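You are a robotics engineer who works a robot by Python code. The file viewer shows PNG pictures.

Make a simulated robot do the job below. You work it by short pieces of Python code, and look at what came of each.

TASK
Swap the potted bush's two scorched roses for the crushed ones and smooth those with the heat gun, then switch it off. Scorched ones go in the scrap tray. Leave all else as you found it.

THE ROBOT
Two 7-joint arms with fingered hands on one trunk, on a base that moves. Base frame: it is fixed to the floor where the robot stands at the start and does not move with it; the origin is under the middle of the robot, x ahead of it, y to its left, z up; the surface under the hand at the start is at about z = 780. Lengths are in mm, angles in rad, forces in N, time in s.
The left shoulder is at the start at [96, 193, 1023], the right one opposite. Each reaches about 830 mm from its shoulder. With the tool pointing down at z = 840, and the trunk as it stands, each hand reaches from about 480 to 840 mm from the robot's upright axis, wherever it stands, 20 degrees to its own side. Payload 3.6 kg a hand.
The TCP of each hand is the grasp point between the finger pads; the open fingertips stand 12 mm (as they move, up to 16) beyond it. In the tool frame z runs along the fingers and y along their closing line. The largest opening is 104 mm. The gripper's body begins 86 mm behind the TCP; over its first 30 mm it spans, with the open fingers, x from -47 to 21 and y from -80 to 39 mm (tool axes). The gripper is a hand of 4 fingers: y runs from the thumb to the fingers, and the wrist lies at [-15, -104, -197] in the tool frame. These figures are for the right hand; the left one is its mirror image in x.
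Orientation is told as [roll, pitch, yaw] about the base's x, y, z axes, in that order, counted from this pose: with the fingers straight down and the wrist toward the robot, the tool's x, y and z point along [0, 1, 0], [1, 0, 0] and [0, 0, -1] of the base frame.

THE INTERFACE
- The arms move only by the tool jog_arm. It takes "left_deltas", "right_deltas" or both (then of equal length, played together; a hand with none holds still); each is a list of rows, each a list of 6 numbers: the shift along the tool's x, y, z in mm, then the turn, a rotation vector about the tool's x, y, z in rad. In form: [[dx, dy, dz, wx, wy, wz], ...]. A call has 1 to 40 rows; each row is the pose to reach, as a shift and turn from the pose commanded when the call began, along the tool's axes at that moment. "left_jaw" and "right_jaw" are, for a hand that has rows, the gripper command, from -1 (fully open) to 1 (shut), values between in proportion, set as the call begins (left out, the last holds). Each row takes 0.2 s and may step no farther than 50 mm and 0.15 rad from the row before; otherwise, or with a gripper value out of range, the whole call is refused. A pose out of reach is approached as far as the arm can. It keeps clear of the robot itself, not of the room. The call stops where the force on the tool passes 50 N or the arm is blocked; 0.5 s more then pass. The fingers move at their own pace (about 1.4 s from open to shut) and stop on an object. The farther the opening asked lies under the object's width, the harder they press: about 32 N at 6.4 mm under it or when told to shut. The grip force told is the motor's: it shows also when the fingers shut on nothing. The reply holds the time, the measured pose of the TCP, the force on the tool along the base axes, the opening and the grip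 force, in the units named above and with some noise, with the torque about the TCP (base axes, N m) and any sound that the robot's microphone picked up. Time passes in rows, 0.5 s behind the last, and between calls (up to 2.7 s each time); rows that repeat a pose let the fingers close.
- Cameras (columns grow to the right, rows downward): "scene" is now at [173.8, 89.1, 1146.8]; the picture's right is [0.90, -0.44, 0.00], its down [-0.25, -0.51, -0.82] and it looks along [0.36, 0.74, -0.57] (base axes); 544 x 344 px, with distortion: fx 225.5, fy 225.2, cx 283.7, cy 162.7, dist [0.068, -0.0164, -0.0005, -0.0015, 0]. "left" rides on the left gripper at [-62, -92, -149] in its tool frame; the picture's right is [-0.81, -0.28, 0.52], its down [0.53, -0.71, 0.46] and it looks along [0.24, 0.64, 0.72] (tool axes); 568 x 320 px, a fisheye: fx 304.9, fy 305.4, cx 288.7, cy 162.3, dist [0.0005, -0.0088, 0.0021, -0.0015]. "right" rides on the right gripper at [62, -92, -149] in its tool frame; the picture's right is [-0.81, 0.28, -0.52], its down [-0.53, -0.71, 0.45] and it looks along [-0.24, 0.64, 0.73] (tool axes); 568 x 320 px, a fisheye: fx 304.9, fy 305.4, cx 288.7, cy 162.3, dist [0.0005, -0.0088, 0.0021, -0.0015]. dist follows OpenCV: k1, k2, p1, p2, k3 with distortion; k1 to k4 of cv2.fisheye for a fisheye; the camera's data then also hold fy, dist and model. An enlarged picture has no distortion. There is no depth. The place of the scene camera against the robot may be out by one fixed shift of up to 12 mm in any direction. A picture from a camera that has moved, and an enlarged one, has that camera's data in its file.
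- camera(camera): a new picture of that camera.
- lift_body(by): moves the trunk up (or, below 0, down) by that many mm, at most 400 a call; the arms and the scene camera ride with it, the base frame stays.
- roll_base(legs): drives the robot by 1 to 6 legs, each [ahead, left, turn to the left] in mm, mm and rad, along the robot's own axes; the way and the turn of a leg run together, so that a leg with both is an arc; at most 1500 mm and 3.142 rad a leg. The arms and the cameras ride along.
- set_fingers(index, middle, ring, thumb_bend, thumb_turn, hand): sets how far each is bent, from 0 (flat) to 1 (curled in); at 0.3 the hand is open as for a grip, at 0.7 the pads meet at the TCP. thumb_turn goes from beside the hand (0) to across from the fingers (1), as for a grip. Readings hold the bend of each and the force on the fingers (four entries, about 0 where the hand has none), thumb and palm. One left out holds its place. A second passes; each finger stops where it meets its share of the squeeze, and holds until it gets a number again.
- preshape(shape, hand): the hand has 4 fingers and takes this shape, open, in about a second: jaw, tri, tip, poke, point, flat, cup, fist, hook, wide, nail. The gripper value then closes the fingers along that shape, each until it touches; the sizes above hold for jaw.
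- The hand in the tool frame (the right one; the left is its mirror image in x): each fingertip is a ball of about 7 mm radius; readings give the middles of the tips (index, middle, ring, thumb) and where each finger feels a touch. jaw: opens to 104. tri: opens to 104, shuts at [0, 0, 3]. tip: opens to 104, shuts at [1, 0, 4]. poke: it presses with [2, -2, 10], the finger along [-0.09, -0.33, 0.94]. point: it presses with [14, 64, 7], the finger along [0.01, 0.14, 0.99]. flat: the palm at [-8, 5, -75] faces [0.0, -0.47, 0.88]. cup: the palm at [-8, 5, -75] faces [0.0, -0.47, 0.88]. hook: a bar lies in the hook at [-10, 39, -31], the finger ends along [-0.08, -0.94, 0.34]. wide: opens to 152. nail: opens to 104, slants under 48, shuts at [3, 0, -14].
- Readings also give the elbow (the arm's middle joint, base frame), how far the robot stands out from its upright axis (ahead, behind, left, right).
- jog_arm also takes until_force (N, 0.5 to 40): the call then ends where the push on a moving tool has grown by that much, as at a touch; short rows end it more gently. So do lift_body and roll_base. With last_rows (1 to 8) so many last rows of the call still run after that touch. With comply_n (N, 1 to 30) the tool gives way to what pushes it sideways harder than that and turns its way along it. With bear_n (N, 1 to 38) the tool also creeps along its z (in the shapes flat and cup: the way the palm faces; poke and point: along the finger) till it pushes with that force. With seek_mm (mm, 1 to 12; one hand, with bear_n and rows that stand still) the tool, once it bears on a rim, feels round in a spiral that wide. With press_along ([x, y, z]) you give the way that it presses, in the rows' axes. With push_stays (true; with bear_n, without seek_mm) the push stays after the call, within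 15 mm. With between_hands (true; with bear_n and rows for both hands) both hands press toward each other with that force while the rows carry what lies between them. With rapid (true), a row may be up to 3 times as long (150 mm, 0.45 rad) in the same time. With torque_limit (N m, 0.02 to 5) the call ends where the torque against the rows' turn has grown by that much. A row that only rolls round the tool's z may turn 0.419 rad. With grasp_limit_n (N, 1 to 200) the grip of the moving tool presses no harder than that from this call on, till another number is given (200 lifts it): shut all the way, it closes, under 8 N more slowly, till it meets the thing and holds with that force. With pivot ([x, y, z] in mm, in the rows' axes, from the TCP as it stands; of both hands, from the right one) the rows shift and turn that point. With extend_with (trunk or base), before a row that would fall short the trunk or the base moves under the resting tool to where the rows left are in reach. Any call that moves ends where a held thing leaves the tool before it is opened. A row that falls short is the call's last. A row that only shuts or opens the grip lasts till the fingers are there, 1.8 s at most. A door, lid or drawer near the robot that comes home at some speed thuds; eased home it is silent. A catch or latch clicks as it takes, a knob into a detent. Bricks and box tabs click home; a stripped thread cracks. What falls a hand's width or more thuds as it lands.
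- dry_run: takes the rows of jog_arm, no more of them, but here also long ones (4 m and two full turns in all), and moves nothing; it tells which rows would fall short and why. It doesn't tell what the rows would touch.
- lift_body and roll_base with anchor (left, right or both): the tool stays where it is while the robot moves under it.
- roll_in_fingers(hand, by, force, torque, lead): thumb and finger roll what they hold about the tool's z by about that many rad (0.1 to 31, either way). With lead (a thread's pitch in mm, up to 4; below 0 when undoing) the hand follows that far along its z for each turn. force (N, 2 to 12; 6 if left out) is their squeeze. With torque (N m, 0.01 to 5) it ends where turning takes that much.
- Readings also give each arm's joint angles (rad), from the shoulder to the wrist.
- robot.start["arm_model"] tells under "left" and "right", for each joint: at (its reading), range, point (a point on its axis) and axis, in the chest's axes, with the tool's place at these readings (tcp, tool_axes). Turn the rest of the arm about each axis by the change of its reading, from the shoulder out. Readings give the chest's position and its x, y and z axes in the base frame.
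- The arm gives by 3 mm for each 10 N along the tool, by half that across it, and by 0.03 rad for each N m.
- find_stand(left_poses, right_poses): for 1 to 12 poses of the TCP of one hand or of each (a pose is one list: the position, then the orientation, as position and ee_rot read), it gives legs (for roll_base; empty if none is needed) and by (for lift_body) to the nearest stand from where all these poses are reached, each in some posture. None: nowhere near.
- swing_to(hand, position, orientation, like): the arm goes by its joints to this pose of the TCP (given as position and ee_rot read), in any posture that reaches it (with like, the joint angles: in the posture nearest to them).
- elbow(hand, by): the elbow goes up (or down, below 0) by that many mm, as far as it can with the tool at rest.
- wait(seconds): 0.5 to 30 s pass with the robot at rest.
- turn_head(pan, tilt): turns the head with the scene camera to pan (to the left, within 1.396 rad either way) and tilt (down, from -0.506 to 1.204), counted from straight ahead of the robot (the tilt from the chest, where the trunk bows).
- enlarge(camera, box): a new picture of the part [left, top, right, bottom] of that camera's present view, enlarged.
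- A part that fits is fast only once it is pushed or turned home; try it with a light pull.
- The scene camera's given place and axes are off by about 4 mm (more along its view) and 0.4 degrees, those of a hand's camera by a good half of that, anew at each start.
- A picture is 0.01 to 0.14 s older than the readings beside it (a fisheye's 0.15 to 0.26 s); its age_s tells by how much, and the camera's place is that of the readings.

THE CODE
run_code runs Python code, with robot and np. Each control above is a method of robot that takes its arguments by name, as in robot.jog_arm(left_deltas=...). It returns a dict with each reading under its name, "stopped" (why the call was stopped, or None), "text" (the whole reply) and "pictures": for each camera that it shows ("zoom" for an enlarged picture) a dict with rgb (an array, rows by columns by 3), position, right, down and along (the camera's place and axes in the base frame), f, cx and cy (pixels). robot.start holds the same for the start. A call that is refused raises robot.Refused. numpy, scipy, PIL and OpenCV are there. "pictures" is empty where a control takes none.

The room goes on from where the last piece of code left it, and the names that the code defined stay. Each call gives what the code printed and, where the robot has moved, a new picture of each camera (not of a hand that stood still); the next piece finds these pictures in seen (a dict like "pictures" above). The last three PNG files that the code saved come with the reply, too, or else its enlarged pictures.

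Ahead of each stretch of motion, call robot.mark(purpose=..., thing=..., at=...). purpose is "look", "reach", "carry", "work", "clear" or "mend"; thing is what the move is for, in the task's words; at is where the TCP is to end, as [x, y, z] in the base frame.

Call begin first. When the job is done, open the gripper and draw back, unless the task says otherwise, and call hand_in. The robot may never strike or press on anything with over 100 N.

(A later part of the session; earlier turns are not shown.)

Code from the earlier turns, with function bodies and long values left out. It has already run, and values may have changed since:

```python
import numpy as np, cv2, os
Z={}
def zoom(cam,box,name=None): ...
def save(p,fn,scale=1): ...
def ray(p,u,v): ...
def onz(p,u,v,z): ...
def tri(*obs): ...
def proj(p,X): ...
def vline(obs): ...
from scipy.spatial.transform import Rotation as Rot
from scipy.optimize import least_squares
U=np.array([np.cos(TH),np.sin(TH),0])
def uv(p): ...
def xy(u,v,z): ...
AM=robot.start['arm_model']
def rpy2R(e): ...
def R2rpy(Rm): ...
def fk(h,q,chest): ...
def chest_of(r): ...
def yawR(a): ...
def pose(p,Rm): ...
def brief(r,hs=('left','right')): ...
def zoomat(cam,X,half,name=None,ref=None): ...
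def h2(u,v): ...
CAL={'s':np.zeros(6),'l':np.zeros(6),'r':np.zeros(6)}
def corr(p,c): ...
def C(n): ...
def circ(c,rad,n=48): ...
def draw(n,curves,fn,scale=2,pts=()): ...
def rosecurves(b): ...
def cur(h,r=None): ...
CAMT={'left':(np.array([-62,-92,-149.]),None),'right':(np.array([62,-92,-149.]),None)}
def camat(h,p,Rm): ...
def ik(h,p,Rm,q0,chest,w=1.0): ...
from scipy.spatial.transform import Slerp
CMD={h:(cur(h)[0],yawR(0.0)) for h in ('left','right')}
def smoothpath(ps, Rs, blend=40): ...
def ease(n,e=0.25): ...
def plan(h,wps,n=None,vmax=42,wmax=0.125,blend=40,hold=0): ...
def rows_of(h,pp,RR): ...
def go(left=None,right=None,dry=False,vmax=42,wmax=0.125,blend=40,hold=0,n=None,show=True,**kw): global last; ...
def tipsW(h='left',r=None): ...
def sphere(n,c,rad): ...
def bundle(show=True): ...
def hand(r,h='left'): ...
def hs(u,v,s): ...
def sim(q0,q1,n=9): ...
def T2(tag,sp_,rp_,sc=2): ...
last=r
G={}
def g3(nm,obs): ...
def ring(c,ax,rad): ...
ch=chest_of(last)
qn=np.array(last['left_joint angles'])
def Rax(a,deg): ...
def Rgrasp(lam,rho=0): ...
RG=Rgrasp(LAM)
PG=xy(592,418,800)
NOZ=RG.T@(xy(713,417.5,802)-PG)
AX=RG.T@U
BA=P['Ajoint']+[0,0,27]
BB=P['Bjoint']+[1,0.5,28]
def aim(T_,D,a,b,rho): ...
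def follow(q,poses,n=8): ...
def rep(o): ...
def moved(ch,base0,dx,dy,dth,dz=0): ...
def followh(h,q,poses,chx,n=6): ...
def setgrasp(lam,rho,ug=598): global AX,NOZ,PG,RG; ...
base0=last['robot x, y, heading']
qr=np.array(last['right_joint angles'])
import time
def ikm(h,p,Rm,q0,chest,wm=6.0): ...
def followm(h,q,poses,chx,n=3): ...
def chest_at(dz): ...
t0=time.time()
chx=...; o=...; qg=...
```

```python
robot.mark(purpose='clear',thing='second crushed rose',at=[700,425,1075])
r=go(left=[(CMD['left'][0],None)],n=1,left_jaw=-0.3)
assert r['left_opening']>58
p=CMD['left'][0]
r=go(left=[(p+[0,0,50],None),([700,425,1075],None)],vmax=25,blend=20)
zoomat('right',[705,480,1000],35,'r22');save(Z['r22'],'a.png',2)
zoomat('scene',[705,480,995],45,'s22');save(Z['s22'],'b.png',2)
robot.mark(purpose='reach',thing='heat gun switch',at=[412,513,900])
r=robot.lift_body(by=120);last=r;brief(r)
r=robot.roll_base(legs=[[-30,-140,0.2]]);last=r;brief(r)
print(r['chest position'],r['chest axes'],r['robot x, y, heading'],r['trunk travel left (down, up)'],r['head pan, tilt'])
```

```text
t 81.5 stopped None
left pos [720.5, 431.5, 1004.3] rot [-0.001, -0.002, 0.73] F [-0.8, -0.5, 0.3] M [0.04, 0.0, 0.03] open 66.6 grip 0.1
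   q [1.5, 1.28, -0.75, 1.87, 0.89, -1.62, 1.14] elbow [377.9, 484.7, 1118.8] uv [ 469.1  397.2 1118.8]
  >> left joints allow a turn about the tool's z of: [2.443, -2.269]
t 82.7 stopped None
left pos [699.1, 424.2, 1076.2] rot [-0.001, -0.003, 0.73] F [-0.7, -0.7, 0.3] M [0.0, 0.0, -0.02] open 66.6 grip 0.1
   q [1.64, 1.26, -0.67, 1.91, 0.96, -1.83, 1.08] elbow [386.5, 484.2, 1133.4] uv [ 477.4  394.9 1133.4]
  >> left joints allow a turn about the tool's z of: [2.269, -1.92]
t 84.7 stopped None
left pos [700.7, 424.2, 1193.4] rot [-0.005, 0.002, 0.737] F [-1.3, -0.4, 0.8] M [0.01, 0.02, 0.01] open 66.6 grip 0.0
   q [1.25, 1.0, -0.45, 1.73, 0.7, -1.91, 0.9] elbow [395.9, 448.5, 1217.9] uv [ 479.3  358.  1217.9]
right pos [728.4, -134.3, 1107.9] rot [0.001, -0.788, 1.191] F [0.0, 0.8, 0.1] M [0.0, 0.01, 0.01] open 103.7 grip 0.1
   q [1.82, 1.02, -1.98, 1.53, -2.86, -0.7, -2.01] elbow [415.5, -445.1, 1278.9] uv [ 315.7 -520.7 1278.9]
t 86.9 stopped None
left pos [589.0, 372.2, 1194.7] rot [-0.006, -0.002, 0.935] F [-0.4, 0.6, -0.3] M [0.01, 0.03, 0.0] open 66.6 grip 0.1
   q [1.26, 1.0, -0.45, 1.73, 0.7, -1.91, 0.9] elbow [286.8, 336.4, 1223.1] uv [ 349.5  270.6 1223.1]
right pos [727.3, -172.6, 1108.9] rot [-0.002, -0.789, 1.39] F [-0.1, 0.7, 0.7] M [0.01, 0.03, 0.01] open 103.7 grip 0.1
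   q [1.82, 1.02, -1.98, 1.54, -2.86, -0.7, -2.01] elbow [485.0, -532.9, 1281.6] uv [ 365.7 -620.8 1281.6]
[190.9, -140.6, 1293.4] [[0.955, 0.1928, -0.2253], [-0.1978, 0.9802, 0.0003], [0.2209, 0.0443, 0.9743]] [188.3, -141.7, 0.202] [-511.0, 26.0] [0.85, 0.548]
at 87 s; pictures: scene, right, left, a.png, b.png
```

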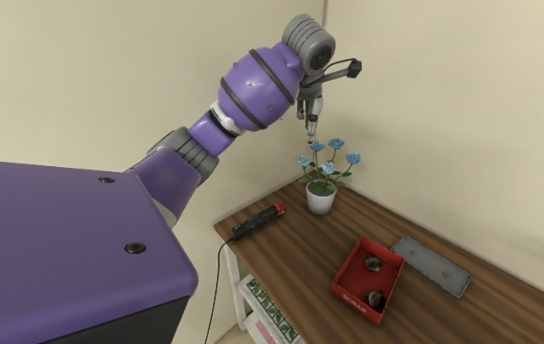

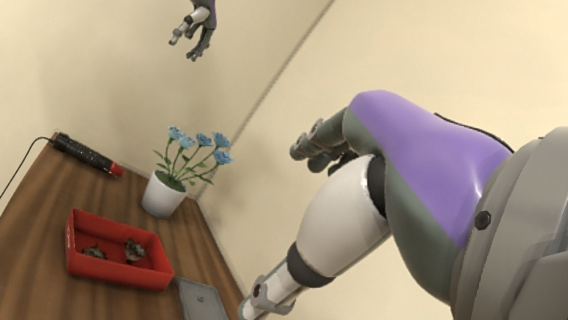

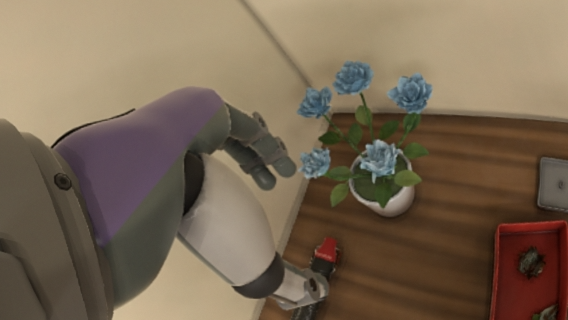

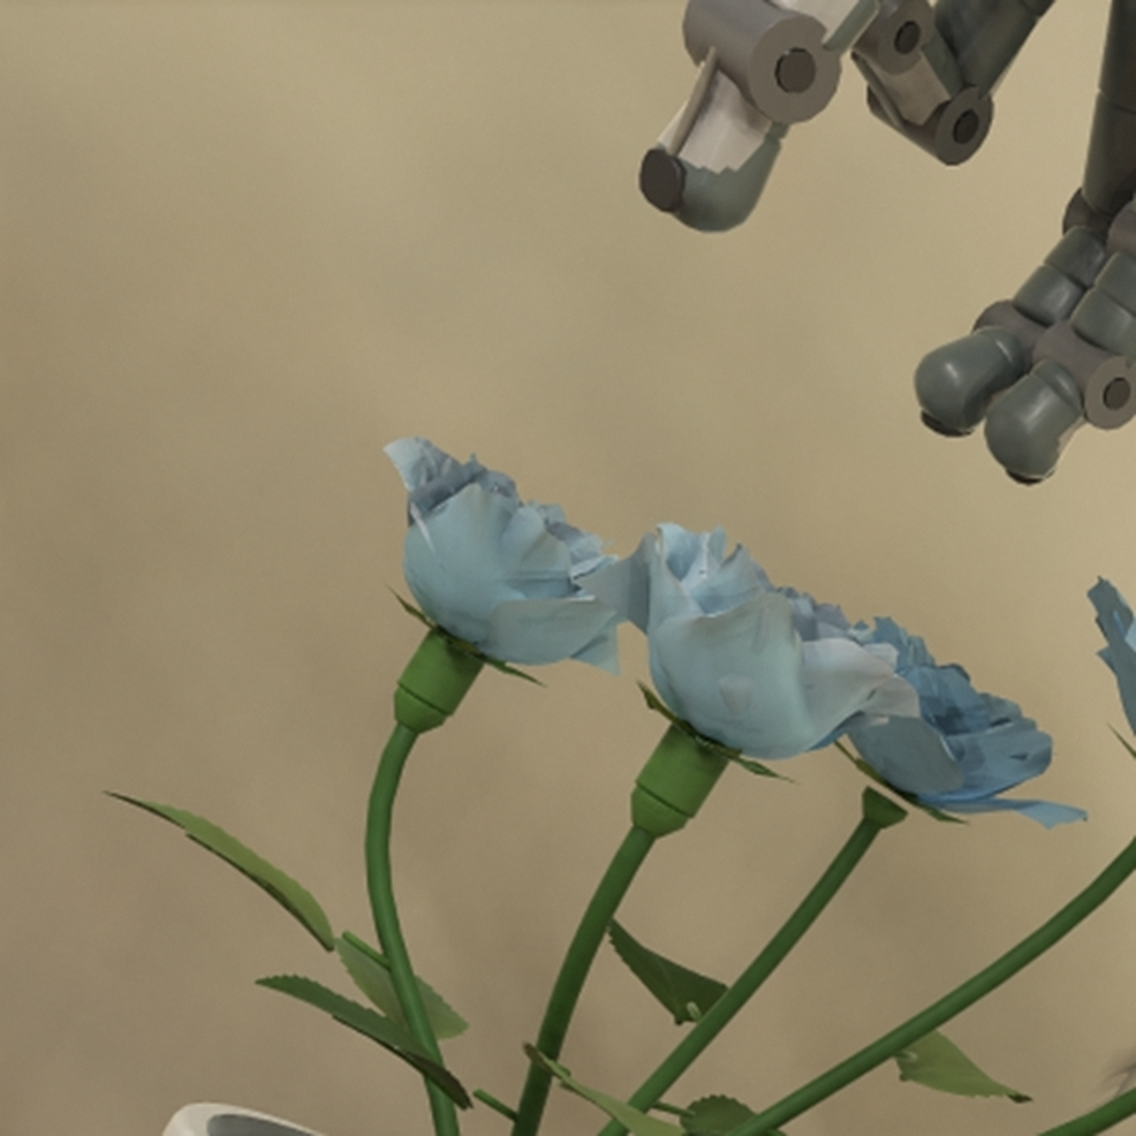

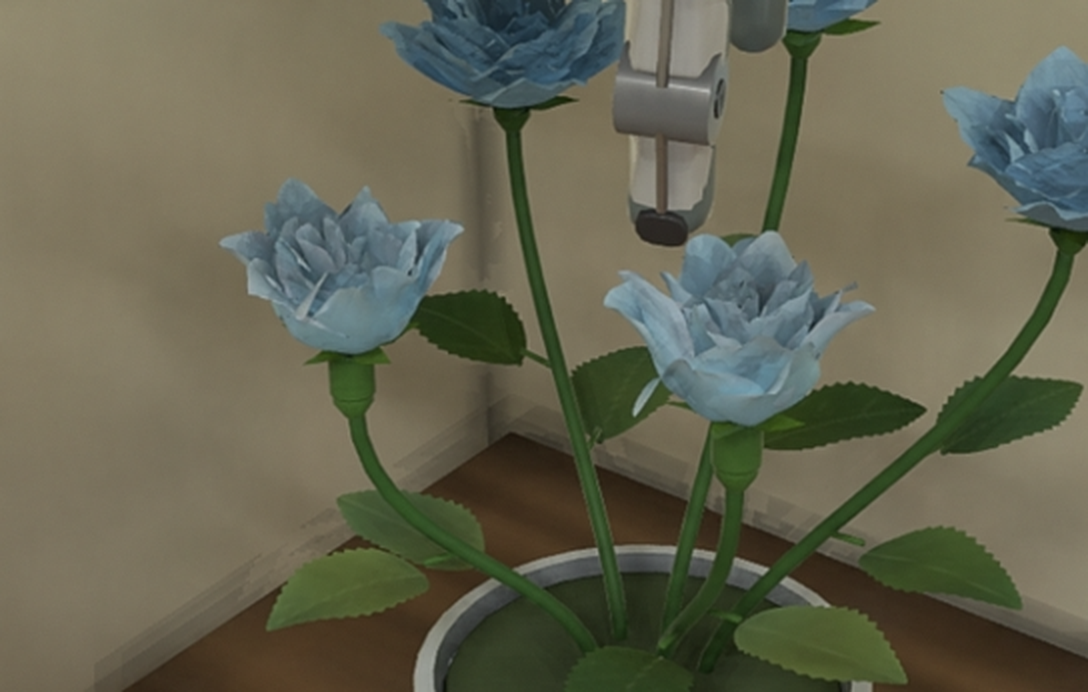

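```python
CMD['left']=(cur('left')[0],yawR(0.934));CMD['right']=(cur('right')[0],rpy2R([0,np.radians(-45),np.radians(68)+0.201]))
ch=chest_of(last);qn=np.array(last['left_joint angles'])
RP=yawR(np.radians(12+62))@Rax('x',-14)
print('finger dir',RP@np.array([0.09,-0.33,0.94]))
PT=np.array([-2,-2,10.])
def poke(X): return np.array(X)-RP@PT
SWI=xy(510,418.3,830.8);SWO=xy(495.5,418.3,830.8)
setgrasp(12,8,594)
def longrows(h,poses): return rows_of(h,[p for p,_ in poses],[R_ for _,R_ in poses])
for a,b,rho in [(-15,50,55),(-10,55,60),(-5,50,70)]:
    chain=[(poke(SWI+[0,0,60]),RP),(poke(SWI),RP),(poke(SWI+[0,0,50]),RP),(PG+[0,0,70],RG),(PG,RG),(PG+[0,0,100],RG),(xy(570,400,1050),aim(BA,170,a,b*0.3,rho*0.7)[1]),aim(BA,170,a,b,rho),aim(BA,60,a,b,rho),aim(BB,60,a,b,rho),aim(BB,170,a,b,rho),(xy(570,400,1050),aim(BA,170,a,b*0.3,rho*0.7)[1]),(PG+[0,0,100],RG),(PG,RG)]
    print(a,b,rho,robot.dry_run(left_deltas=longrows('left',chain))['text'])
    if a==-10: rep(followm('left',qn,chain,ch,3))
```

```text
finger dir [-0.1 -0.1 -1. ]
-15 50 55 every row is in reach
left fingertips at the last pose, as now bent (base frame): [[500.0, 573.0, 804.0], [484.0, 570.0, 800.0], [467.0, 510.0, 847.0], [508.0, 490.0, 792.0]]
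-10 55 60 every row is in reach
left fingertips at the last pose, as now bent (base frame): [[500.0, 573.0, 804.0], [484.0, 570.0, 800.0], [467.0, 510.0, 847.0], [508.0, 490.0, 792.0]]
   q [0.44, 1.52, -0.92, 1.74, 0.26, -1.02, 2.05] e 0.0 marg 0.78 elbow uv [ 206.5  325.9 1254.1] wrist uv [ 425.2  294.1 1067.2]
   q [0.42, 1.36, -0.94, 1.57, 0.15, -0.97, 2.08] e 0.0 marg 0.93 elbow uv [ 214.8  315.5 1204.8] wrist uv [ 425.2  294.1 1007.2]
   q [0.43, 1.49, -0.92, 1.71, 0.24, -1.01, 2.05] e 0.0 marg 0.8 elbow uv [ 208.   324.8 1246. ] wrist uv [ 425.2  294.1 1057.2]
   q [0.71, 1.1, -0.82, 1.3, 0.36, -1.22, 2.04] e 0.0 marg 0.79 elbow uv [ 271.8  284.3 1156.9] wrist uv [ 538.2  288.2 1044. ]
   q [0.71, 0.94, -0.86, 1.04, 0.26, -1.06, 2.08] e 0.0 marg 0.93 elbow uv [ 290.4  254.7 1119.7] wrist uv [538.2 288.2 974. ]
   q [0.72, 1.16, -0.8, 1.38, 0.4, -1.27, 2.02] e 0.0 marg 0.73 elbow uv [ 266.2  293.3 1172.7] wrist uv [ 538.2  288.2 1074. ]
   q [0.51, 1.25, -0.66, 1.86, -0.28, -1.72, 1.67] e 0.0 marg 0.29 elbow uv [ 235.5  306.  1185.2] wrist uv [ 492.2  198.  1106.1]
   q [0.68, 1.12, -0.25, 1.88, -0.33, -1.5, 0.38] e 0.0 marg 0.51 elbow uv [ 269.1  292.1 1172. ] wrist uv [ 531.6  205.5 1257.9]
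   q [0.78, 0.88, -0.43, 1.56, -0.56, -1.35, 0.51] e 0.0 marg 0.65 elbow uv [ 312.3  248.1 1126.5] wrist uv [ 593.7  194.6 1167.8]
   q [0.82, 0.63, -0.41, 1.69, -0.75, -1.52, 0.31] e 0.0 marg 0.49 elbow uv [ 346.3  190.1 1089.6] wrist uv [ 601.8   91.6 1183.4]
   q [0.77, 0.53, -0.07, 2.01, -0.75, -1.52, -0.14] e 0.0 marg 0.49 elbow uv [ 343.8  169.3 1071.2] wrist uv [ 539.7  102.6 1273.5]
   q [0.31, 0.35, 0.33, 1.86, -0.89, -1.14, 0.86] e 0.0 marg 0.65 elbow uv [ 230.7  130.5 1002. ] wrist uv [ 492.2  197.9 1106.1]
   q [0.6, 0.28, 0.6, 1.38, -0.51, -1.22, 1.01] e 0.0 marg 0.68 elbow uv [ 310.4  117.1 1023.2] wrist uv [ 538.3  288.2 1073.9]
   q [0.6, 0.29, 0.58, 1.04, -0.6, -0.93, 1.22] e 0.0 marg 0.69 elbow uv [ 309.1  118.3 1023. ] wrist uv [538.3 288.2 973.9]
-5 50 70 every row is in reach
left fingertips at the last pose, as now bent (base frame): [[500.0, 573.0, 804.0], [484.0, 570.0, 800.0], [467.0, 510.0, 847.0], [508.0, 490.0, 792.0]]
at 87 s; pictures: scene
```

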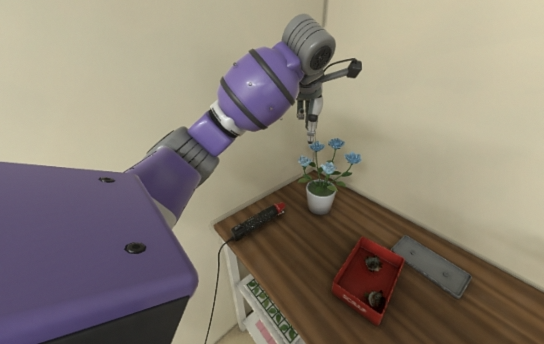

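```python
setgrasp(12,3,594)
Rr2=rpy2R(np.radians((0,-32,74)));pr2=np.array([665,-120,1290.])-Rr2@CAMT['right'][0]
c=camat('right',pr2,Rr2);print(pr2,'A',proj(c,BA),'B',proj(c,BB),'switch',proj(c,SWI),'gun',proj(c,PG))
for T_ in (BA,BB):
    for D in (170,60):
        p_,R_=aim(T_,D,-12,52,60)
        print(D,'tcp',proj(c,p_),'cam',proj(c,p_+R_@CAMT['left'][0]),'wrist',proj(c,p_+R_@np.array([15,-104,-197])),'dist cam-rtcp',round(np.linalg.norm(p_+R_@CAMT['left'][0]-pr2)))
wp=[(poke(SWI+[20,-20,150]),RP),(poke(SWI+[0,0,22]),RP)]
d=go(left=wp,right=[(pr2,Rr2)],dry=True)
if 'every row is in reach' in d['text']:
    r=robot.preshape(shape='poke',hand='left');print(r['left_fingertips'])
    r=go(left=wp,right=[(pr2,Rr2)],hold=1);hand(r)
    T=tipsW();print(T,SWI)
    zoomat('scene',SWI+[0,0,10],22,'s23');zoomat('right',SWI+[0,0,10],22,'r23');zoomat('left',SWI+[0,0,10],60,'l23')
    for n,fn in (('s23','a.png'),('r23','b.png'),('l23','c.png')):
        draw(n,[sphere(n,T[0],7),np.array([SWI,SWI+[0,0,22]])],fn,scale=1.5,pts=[G['I'],G['O']])
```

```text
[ 764.    13.7 1212.1] A [144.8 124.8] B [153.  144.5] switch [ 24.8 133.4] gun [ 51.  154.2]
170 tcp [124.4  -4. ] cam [90.2 16. ] wrist [ 80.5 -39.9] dist cam-rtcp 416
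60 tcp [130.4  47. ] cam [101.7  84.3] wrist [87.7 34. ] dist cam-rtcp 395
170 tcp [128.4  -4.9] cam [87.1 20. ] wrist [ 74.8 -51.3] dist cam-rtcp 320
60 tcp [135.6  55.2] cam [102.9 105.1] wrist [83.8 43.5] dist cam-rtcp 295
13 rows; every row is in reach
left fingertips at the last pose, as now bent (base frame): [[434.0, 551.0, 868.0], [418.0, 555.0, 868.0], [385.0, 501.0, 914.0], [403.0, 475.0, 849.0]]
right fingertips at the last pose, as now bent (base frame): [[772.0, 66.0, 1242.0], [788.0, 63.0, 1242.0], [804.0, 56.0, 1245.0], [750.0, -31.0, 1180.0]]
[[-2.2, 1.4, 4.6], [9.3, -3.0, -43.1], [25.2, -7.2, -51.9], [-13.0, 0.4, -37.0]]
t 92.4 stopped None
left pos [414.2, 514.5, 861.4] rot [-0.006, -0.241, 1.3] F [0.1, -0.1, 0.2] M [0.02, -0.04, 0.01] open 0.3 grip 0.1
   q [0.18, 1.36, -0.63, 1.62, 0.17, -1.0, 1.99] elbow [132.1, 352.7, 1208.6] uv [ 201.5  318.2 1208.6]
right pos [763.4, 17.1, 1214.3] rot [0.0, -0.56, 1.291] F [-0.1, -0.1, -0.9] M [-0.01, -0.04, 0.02] open 103.7 grip 0.1
   q [2.31, 0.39, -2.33, 1.38, -2.57, -0.38, -1.68] elbow [531.5, -365.0, 1413.4] uv [ 445.6 -466.  1413.4]
  >> left joints allow a turn about the tool's z of: [1.047, -2.443]
  >> right joints allow a turn about the tool's z of: [2.967, -1.047]
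   finger forces [0.0, 0.0, 0.0, 0.0, 0.0, 0.1]
   fingertips [[-1.7, 1.4, 3.5], [8.9, -4.6, -46.8], [25.0, -7.6, -55.1], [-5.7, -2.8, -40.3]]
[[416.4 516.2 858.3]
 [401.2 501.9 905.7]
 [384.3 501.5 912.9]
 [416.2 501.1 899.9]] [413.7 513.8 830.8]
at 92 s; pictures: scene, right, left, a.png, b.png, c.png
```

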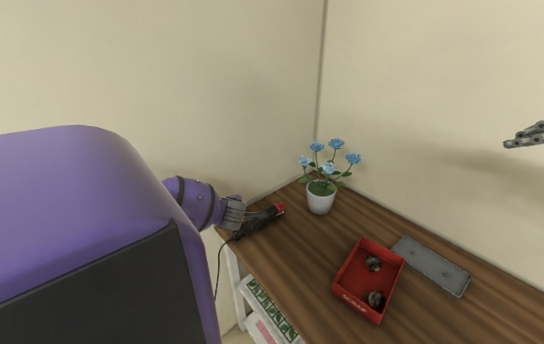

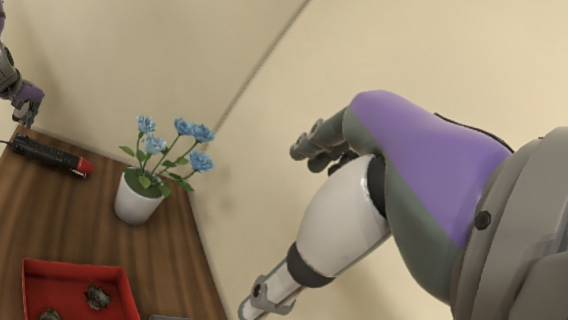

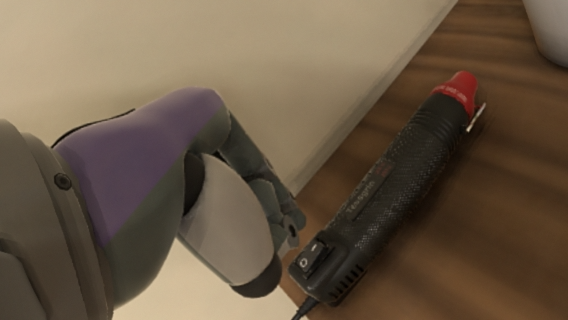

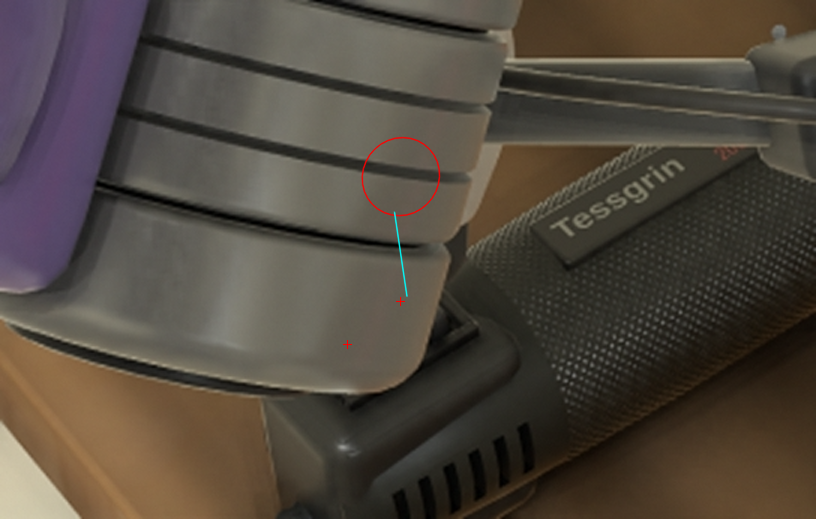

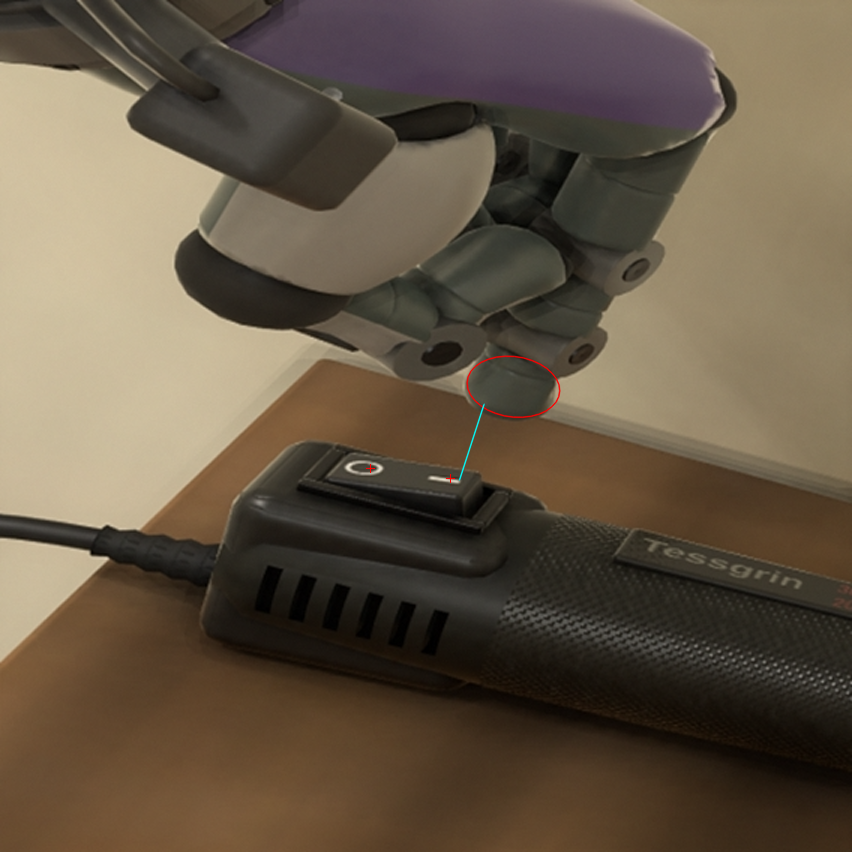

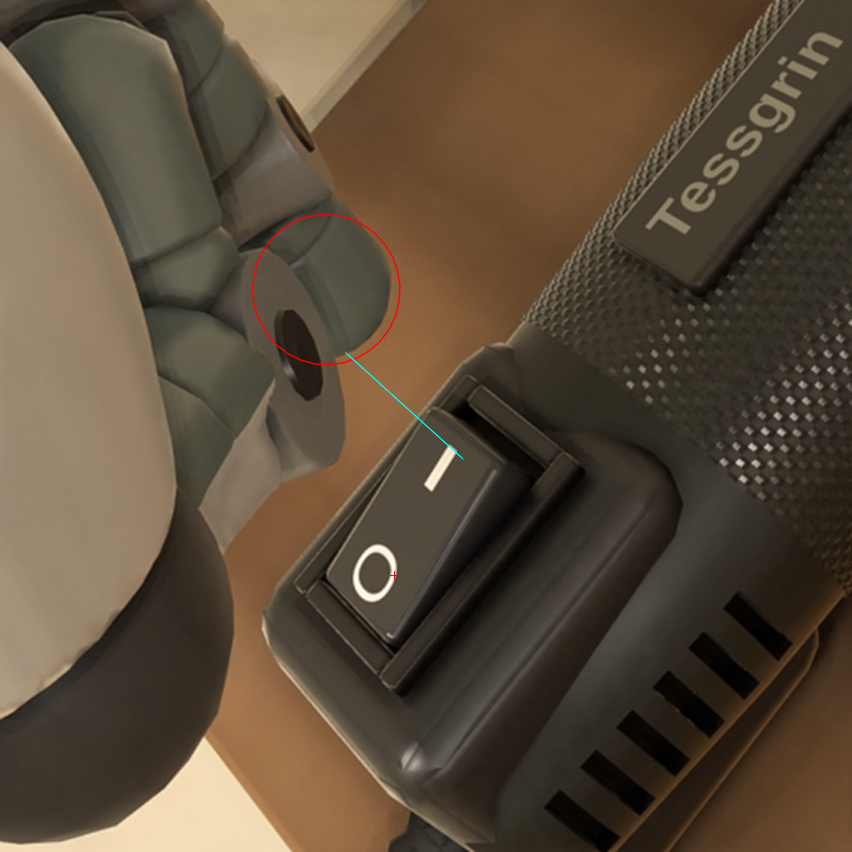

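```python
I2=tri((C('r23'),*hs(444,479,1.5)),(C('l23'),*hs(440,468,1.5)));O2=tri((C('r23'),*hs(361,467,1.5)),(C('l23'),*hs(374,573,1.5)))
F2=tri((C('r23'),*hs(511,388,1.5)),(C('l23'),*hs(320,287,1.5)))
print(uv(I2[0]),I2[1],uv(O2[0]),O2[1],'finger',uv(F2[0]),F2[1],'kin',uv(T[0]))
print('left only at z',uv(onz(C('l23'),*hs(440,468,1.5),830.3)),uv(onz(C('l23'),*hs(374,573,1.5),827.4)))
pR=robot.camera(camera='right')['pictures']['right']
cA=proj(corr(pR,CAL['r']),BA);cB=proj(corr(pR,CAL['r']),BB);print(cA,cB)
BOX=[120,105,185,170]
ref=zoom('right',[125,108,177,160],'r24');print(ref['f']);save(ref,'a.png',2)
zoom('right',[125,100,225,200],'r24w');save(Z['r24w'],'b.png',2)
zoomat('scene',[720,480,1000],36,'s24');save(Z['s24'],'c.png',2)
```

```text
[507.4 422.8 827.1] [0.4, 0.4] [494.7 423.5 824.1] [0.4, 0.4] finger [512.8 422.6 856.4] [0.4, 0.4] kin [513.2 420.1 858.3]
left only at z [507.8 420.2 830.3] [495.4 420.8 827.4]
[145.2 126.4] [153.8 146.2]
2118.9
at 92 s; pictures: a.png, b.png, c.png
```

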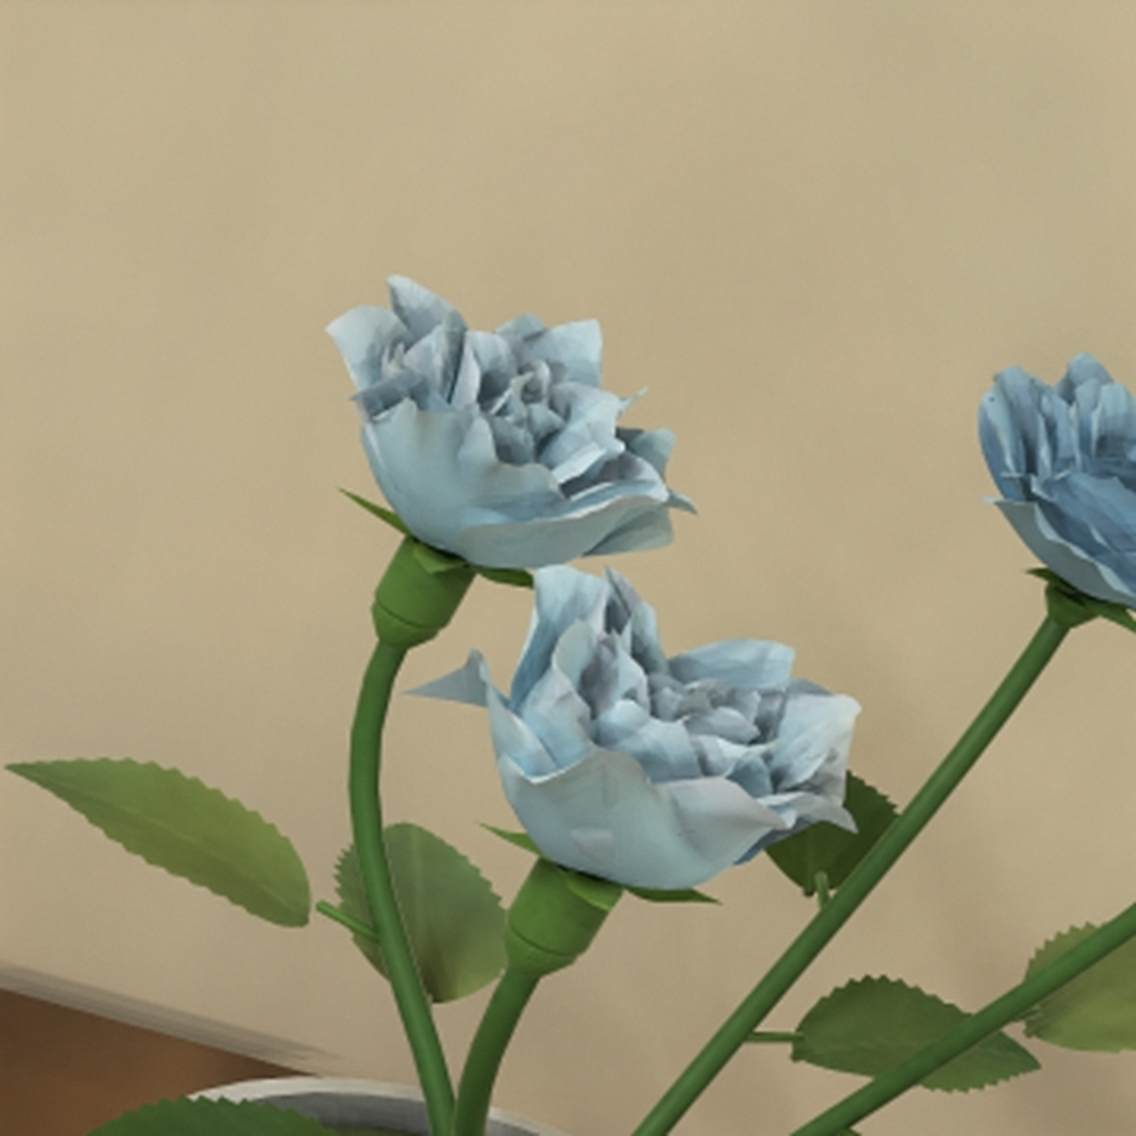

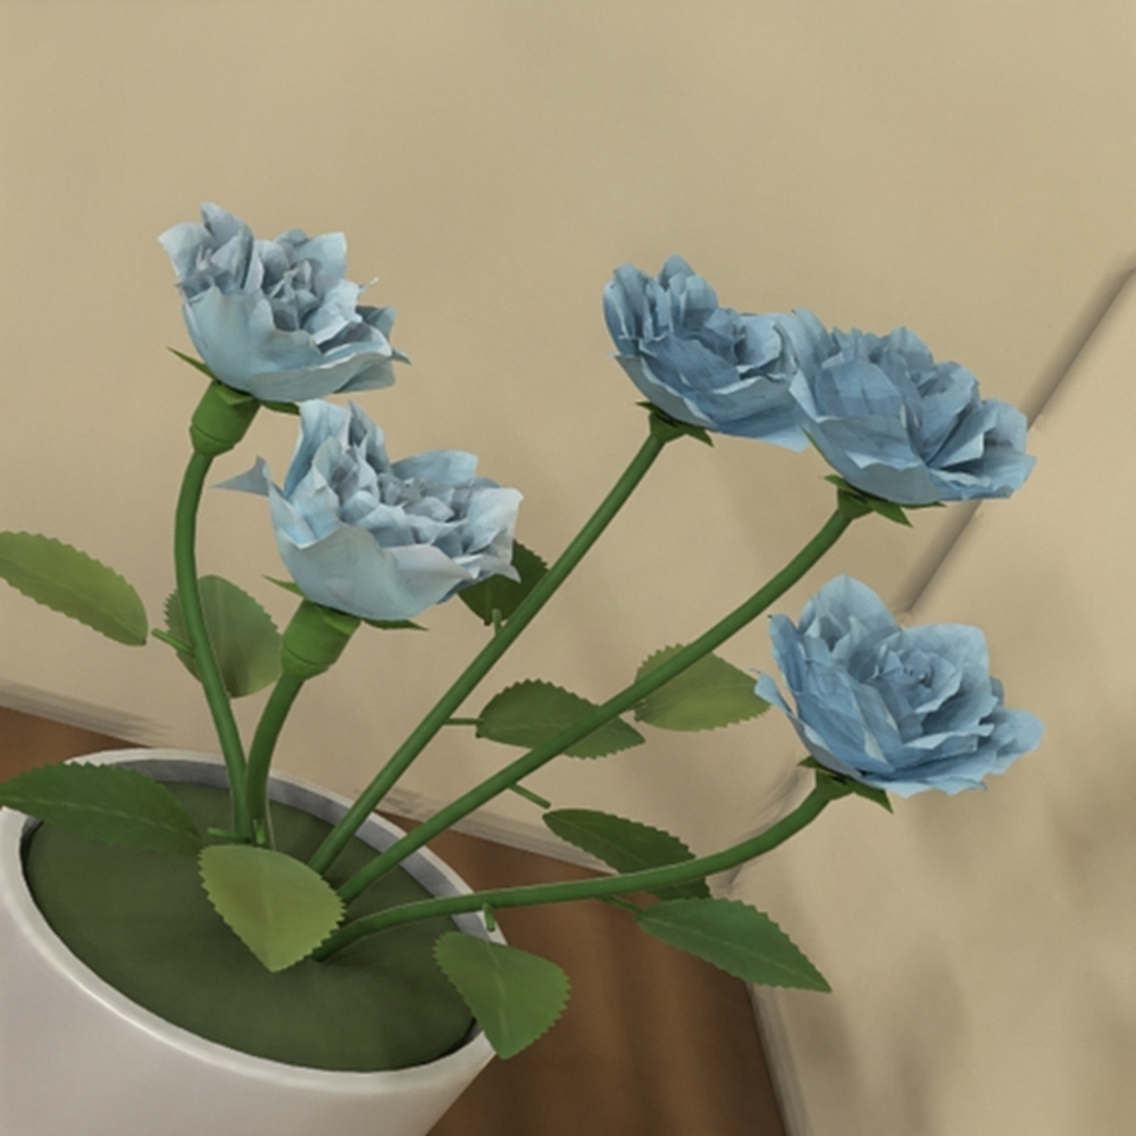

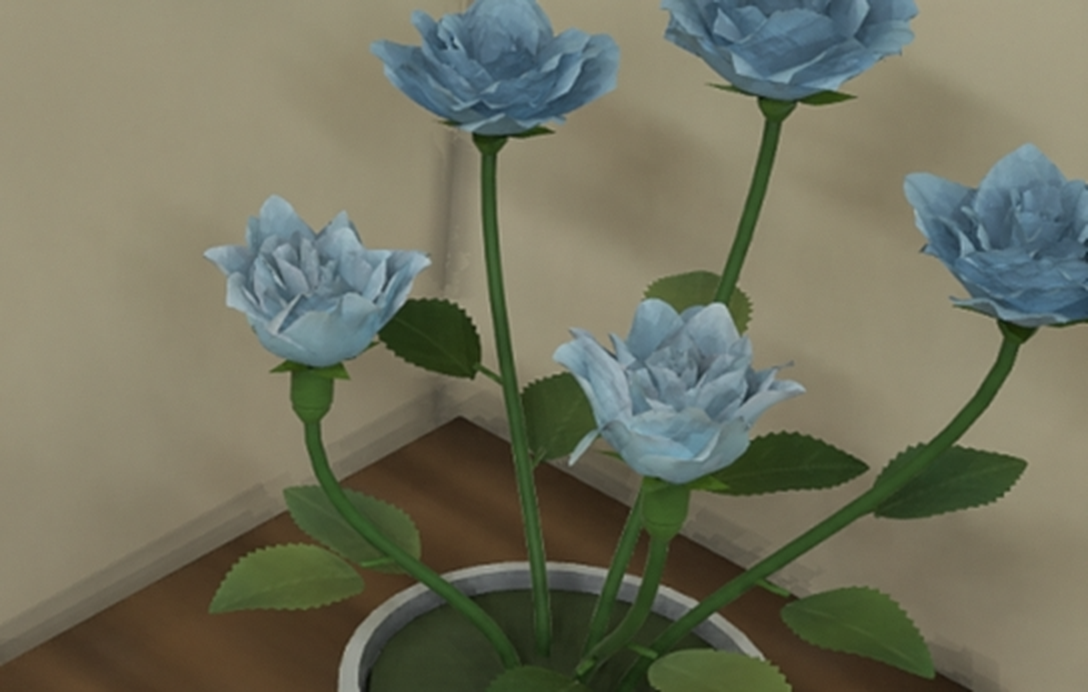

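```python
robot.mark(purpose='work',thing='heat gun switch',at=poke(SWI).round(1).tolist())
p0,R_=CMD['left'];PSW_ON=p0-3.6*U
zs=[8,15,19,20.5,22,23.5,25,26.5,28,29.5,31]
pp=[p0-2.2*U-[0,0,zs[0]]]+[PSW_ON-[0,0,z] for z in zs[1:]]+[PSW_ON-[0,0,20],PSW_ON+[0,0,5]]
r=robot.jog_arm(left_deltas=rows_of('left',pp,[R_]*len(pp)),until_force=8,last_rows=2);last=r;brief(r,('left',));hand(r)
CMD['left']=(cur('left')[0],R_)
zoomat('right',SWI+[0,0,10],22,'r25');save(Z['r25'],'a.png',1.5)
```

```text
t 96.3 stopped None
left pos [411.5, 514.4, 874.2] rot [-0.006, -0.243, 1.297] F [0.1, 0.1, 0.2] M [-0.01, -0.02, -0.01] open 0.3 grip 0.0
   q [0.15, 1.41, -0.61, 1.67, 0.2, -1.01, 2.01] elbow [129.8, 355.2, 1218.5] uv [ 199.7  321.1 1218.5]
  >> left joints allow a turn about the tool's z of: [0.873, -2.618]
  >> a touch in row 11; it went on from row 12
  >> heard: click
   finger forces [0.0, 0.1, 0.0, 0.0, 0.0, 0.0]
   fingertips [[-1.7, 1.4, 3.5], [8.9, -4.6, -46.8], [25.0, -7.6, -55.1], [-5.7, -2.8, -40.3]]
at 96 s; pictures: scene, left, a.png
```

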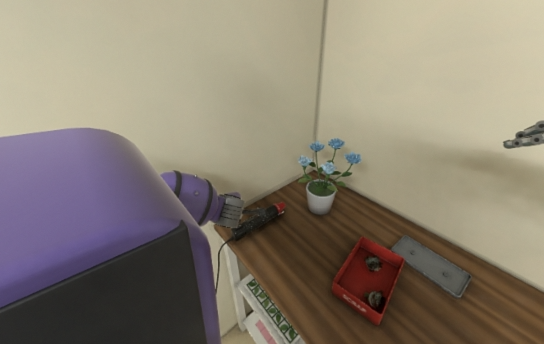

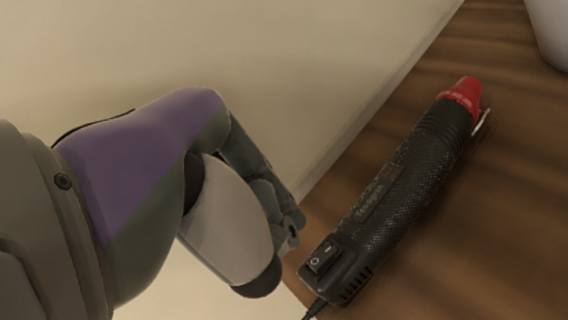

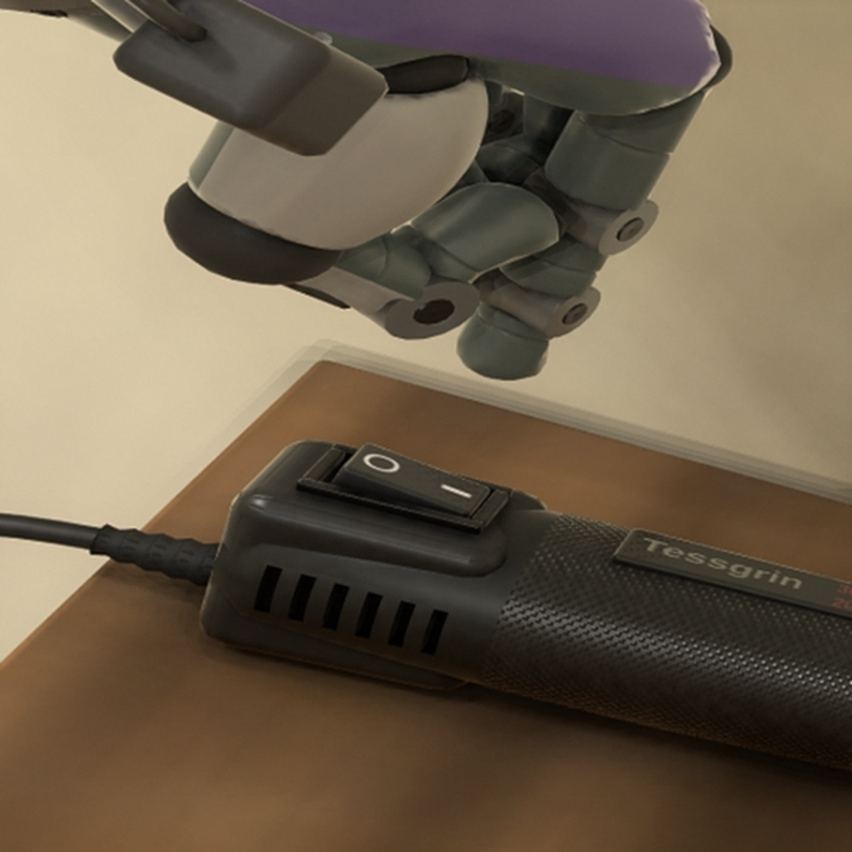

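```python
robot.mark(purpose='reach',thing='heat gun',at=xy(594,420,799.5).round(1).tolist())
r=robot.preshape(shape='jaw',hand='left');last=r;brief(r,('left',))
print([k for k in r.keys()])
zoomat('right',xy(713,418,802),25,'r26');save(Z['r26'],'a.png',1.5)
zoom('scene',[150,230,300,344],'s26');save(Z['s26'],'b.png',2)
```

```text
t 97.2 stopped None
left pos [411.7, 514.3, 873.9] rot [-0.006, -0.241, 1.297] F [0.1, 0.1, -0.1] M [0.0, 0.01, 0.03] open 95.0 grip 0.1
   q [0.15, 1.41, -0.61, 1.66, 0.2, -1.01, 2.0] elbow [131.0, 355.8, 1224.7] uv [ 201.   321.5 1224.7]
['stopped', 'text', 'time_s', 'left_position', 'left_ee_rot', 'left_force', 'left_moment', 'left_opening', 'left_grasp_force', 'left_shape', 'left_bend', 'left_finger forces', 'left_fingertips', 'left_joint angles', 'left_elbow', 'right_position', 'right_ee_rot', 'right_force', 'right_moment', 'right_opening', 'right_grasp_force', 'right_shape', 'right_bend', 'right_finger forces', 'right_fingertips', 'right_joint angles', 'right_elbow', 'trunk travel left (down, up)', 'robot x, y, heading', 'stands out', 'chest position', 'chest axes', 'head pan, tilt', 'pictures']
at 98 s; pictures: scene, left, a.png, b.png
```

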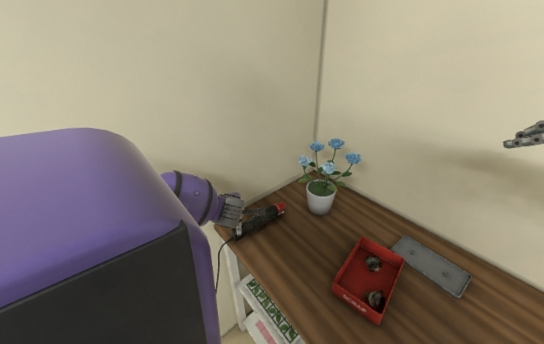

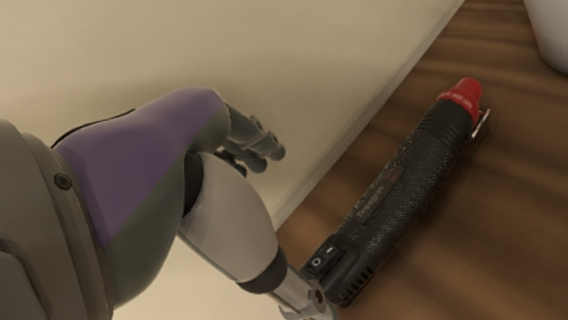

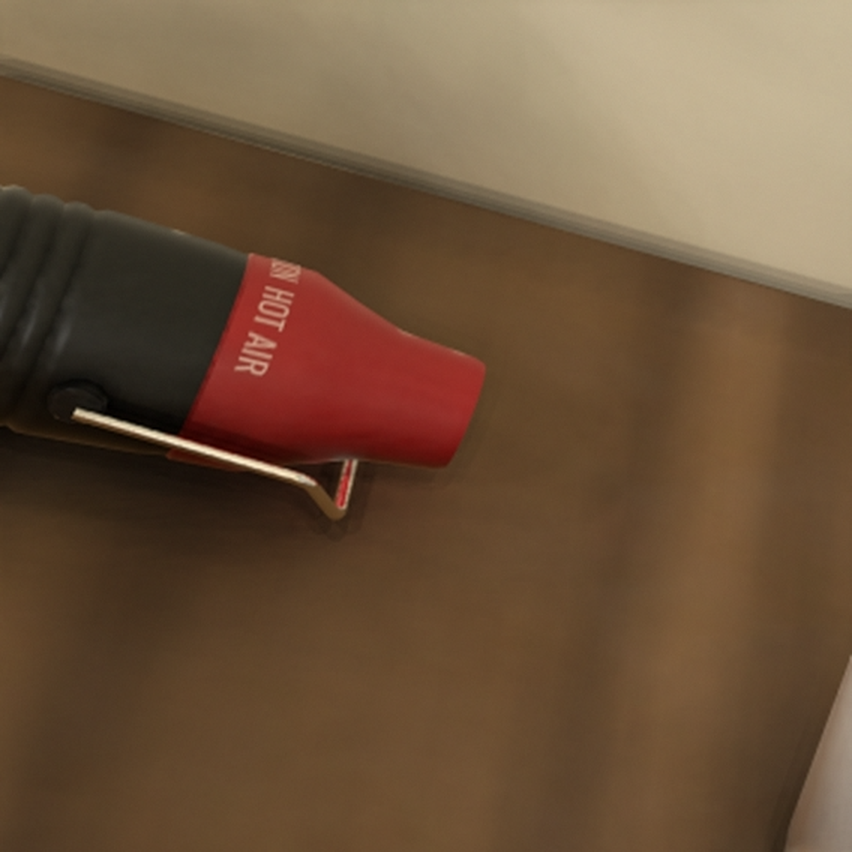

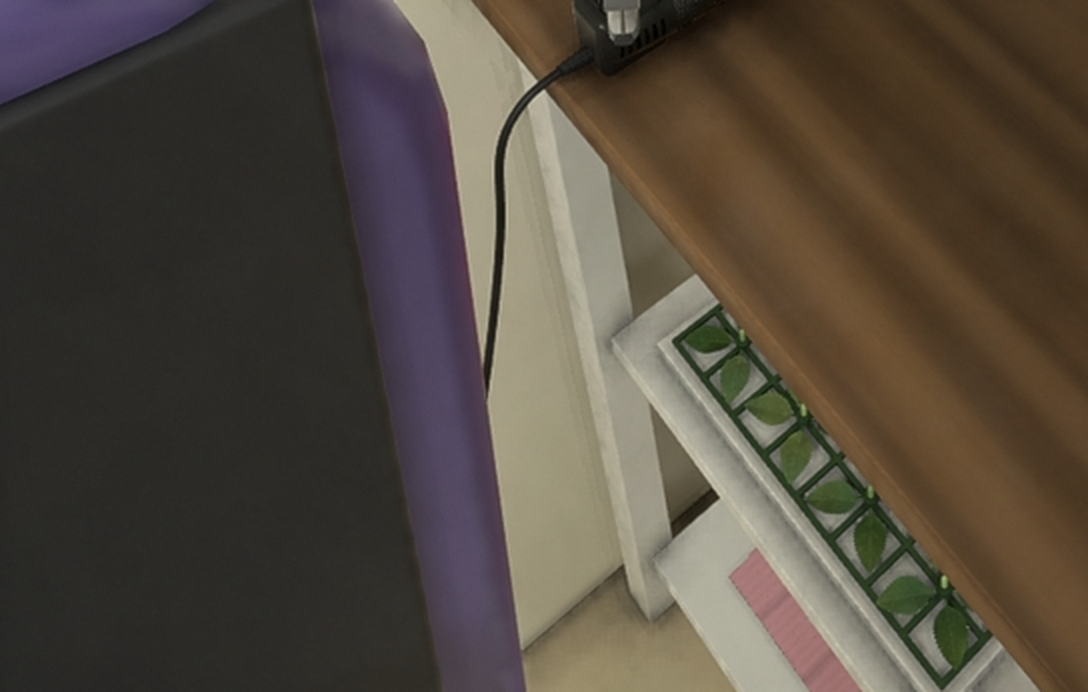

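```python
def setgrasp2(lam,rho,ug):
    global RG,PG,NOZ,AX
    RG=Rgrasp(lam,rho);PG=xy(ug,420,800.5);NOZ=RG.T@(xy(713,419.5,801)-PG);AX=RG.T@U
setgrasp2(12,2,598)
r=go(left=[(PG+[0,0,75]-8*U,RG),(PG,RG)],vmax=28,blend=30,left_jaw=-0.45,hold=1);hand(r)
T=tipsW();print(np.array([uv(t_) for t_ in T]))
zoomat('right',PG,35,'r27');save(Z['r27'],'a.png',1.5)
```

```text
t 102.6 stopped None
left pos [499.1, 532.6, 798.3] rot [-0.216, -0.029, 1.779] F [-0.7, 0.3, -0.3] M [0.01, -0.07, 0.02] open 76.0 grip 0.0
   q [0.61, 0.88, -0.54, 0.99, 0.27, -1.03, 1.85] elbow [228.6, 297.0, 1101.2] uv [ 284.5  244.  1101.2]
  >> left joints allow a turn about the tool's z of: [1.571, -0.698]
   finger forces [0.0, 0.0, 0.0, 0.0, 0.1, 0.0]
   fingertips [[-5.5, 45.6, 3.7], [11.2, 44.9, 3.8], [27.5, 46.5, 0.9], [0.5, -46.3, 3.8]]
[[603.6 464.9 797.2]
 [587.3 464.3 793.5]
 [570.7 465.9 792.9]
 [597.9 373.1 793.1]]
at 103 s; pictures: scene, left, a.png
```

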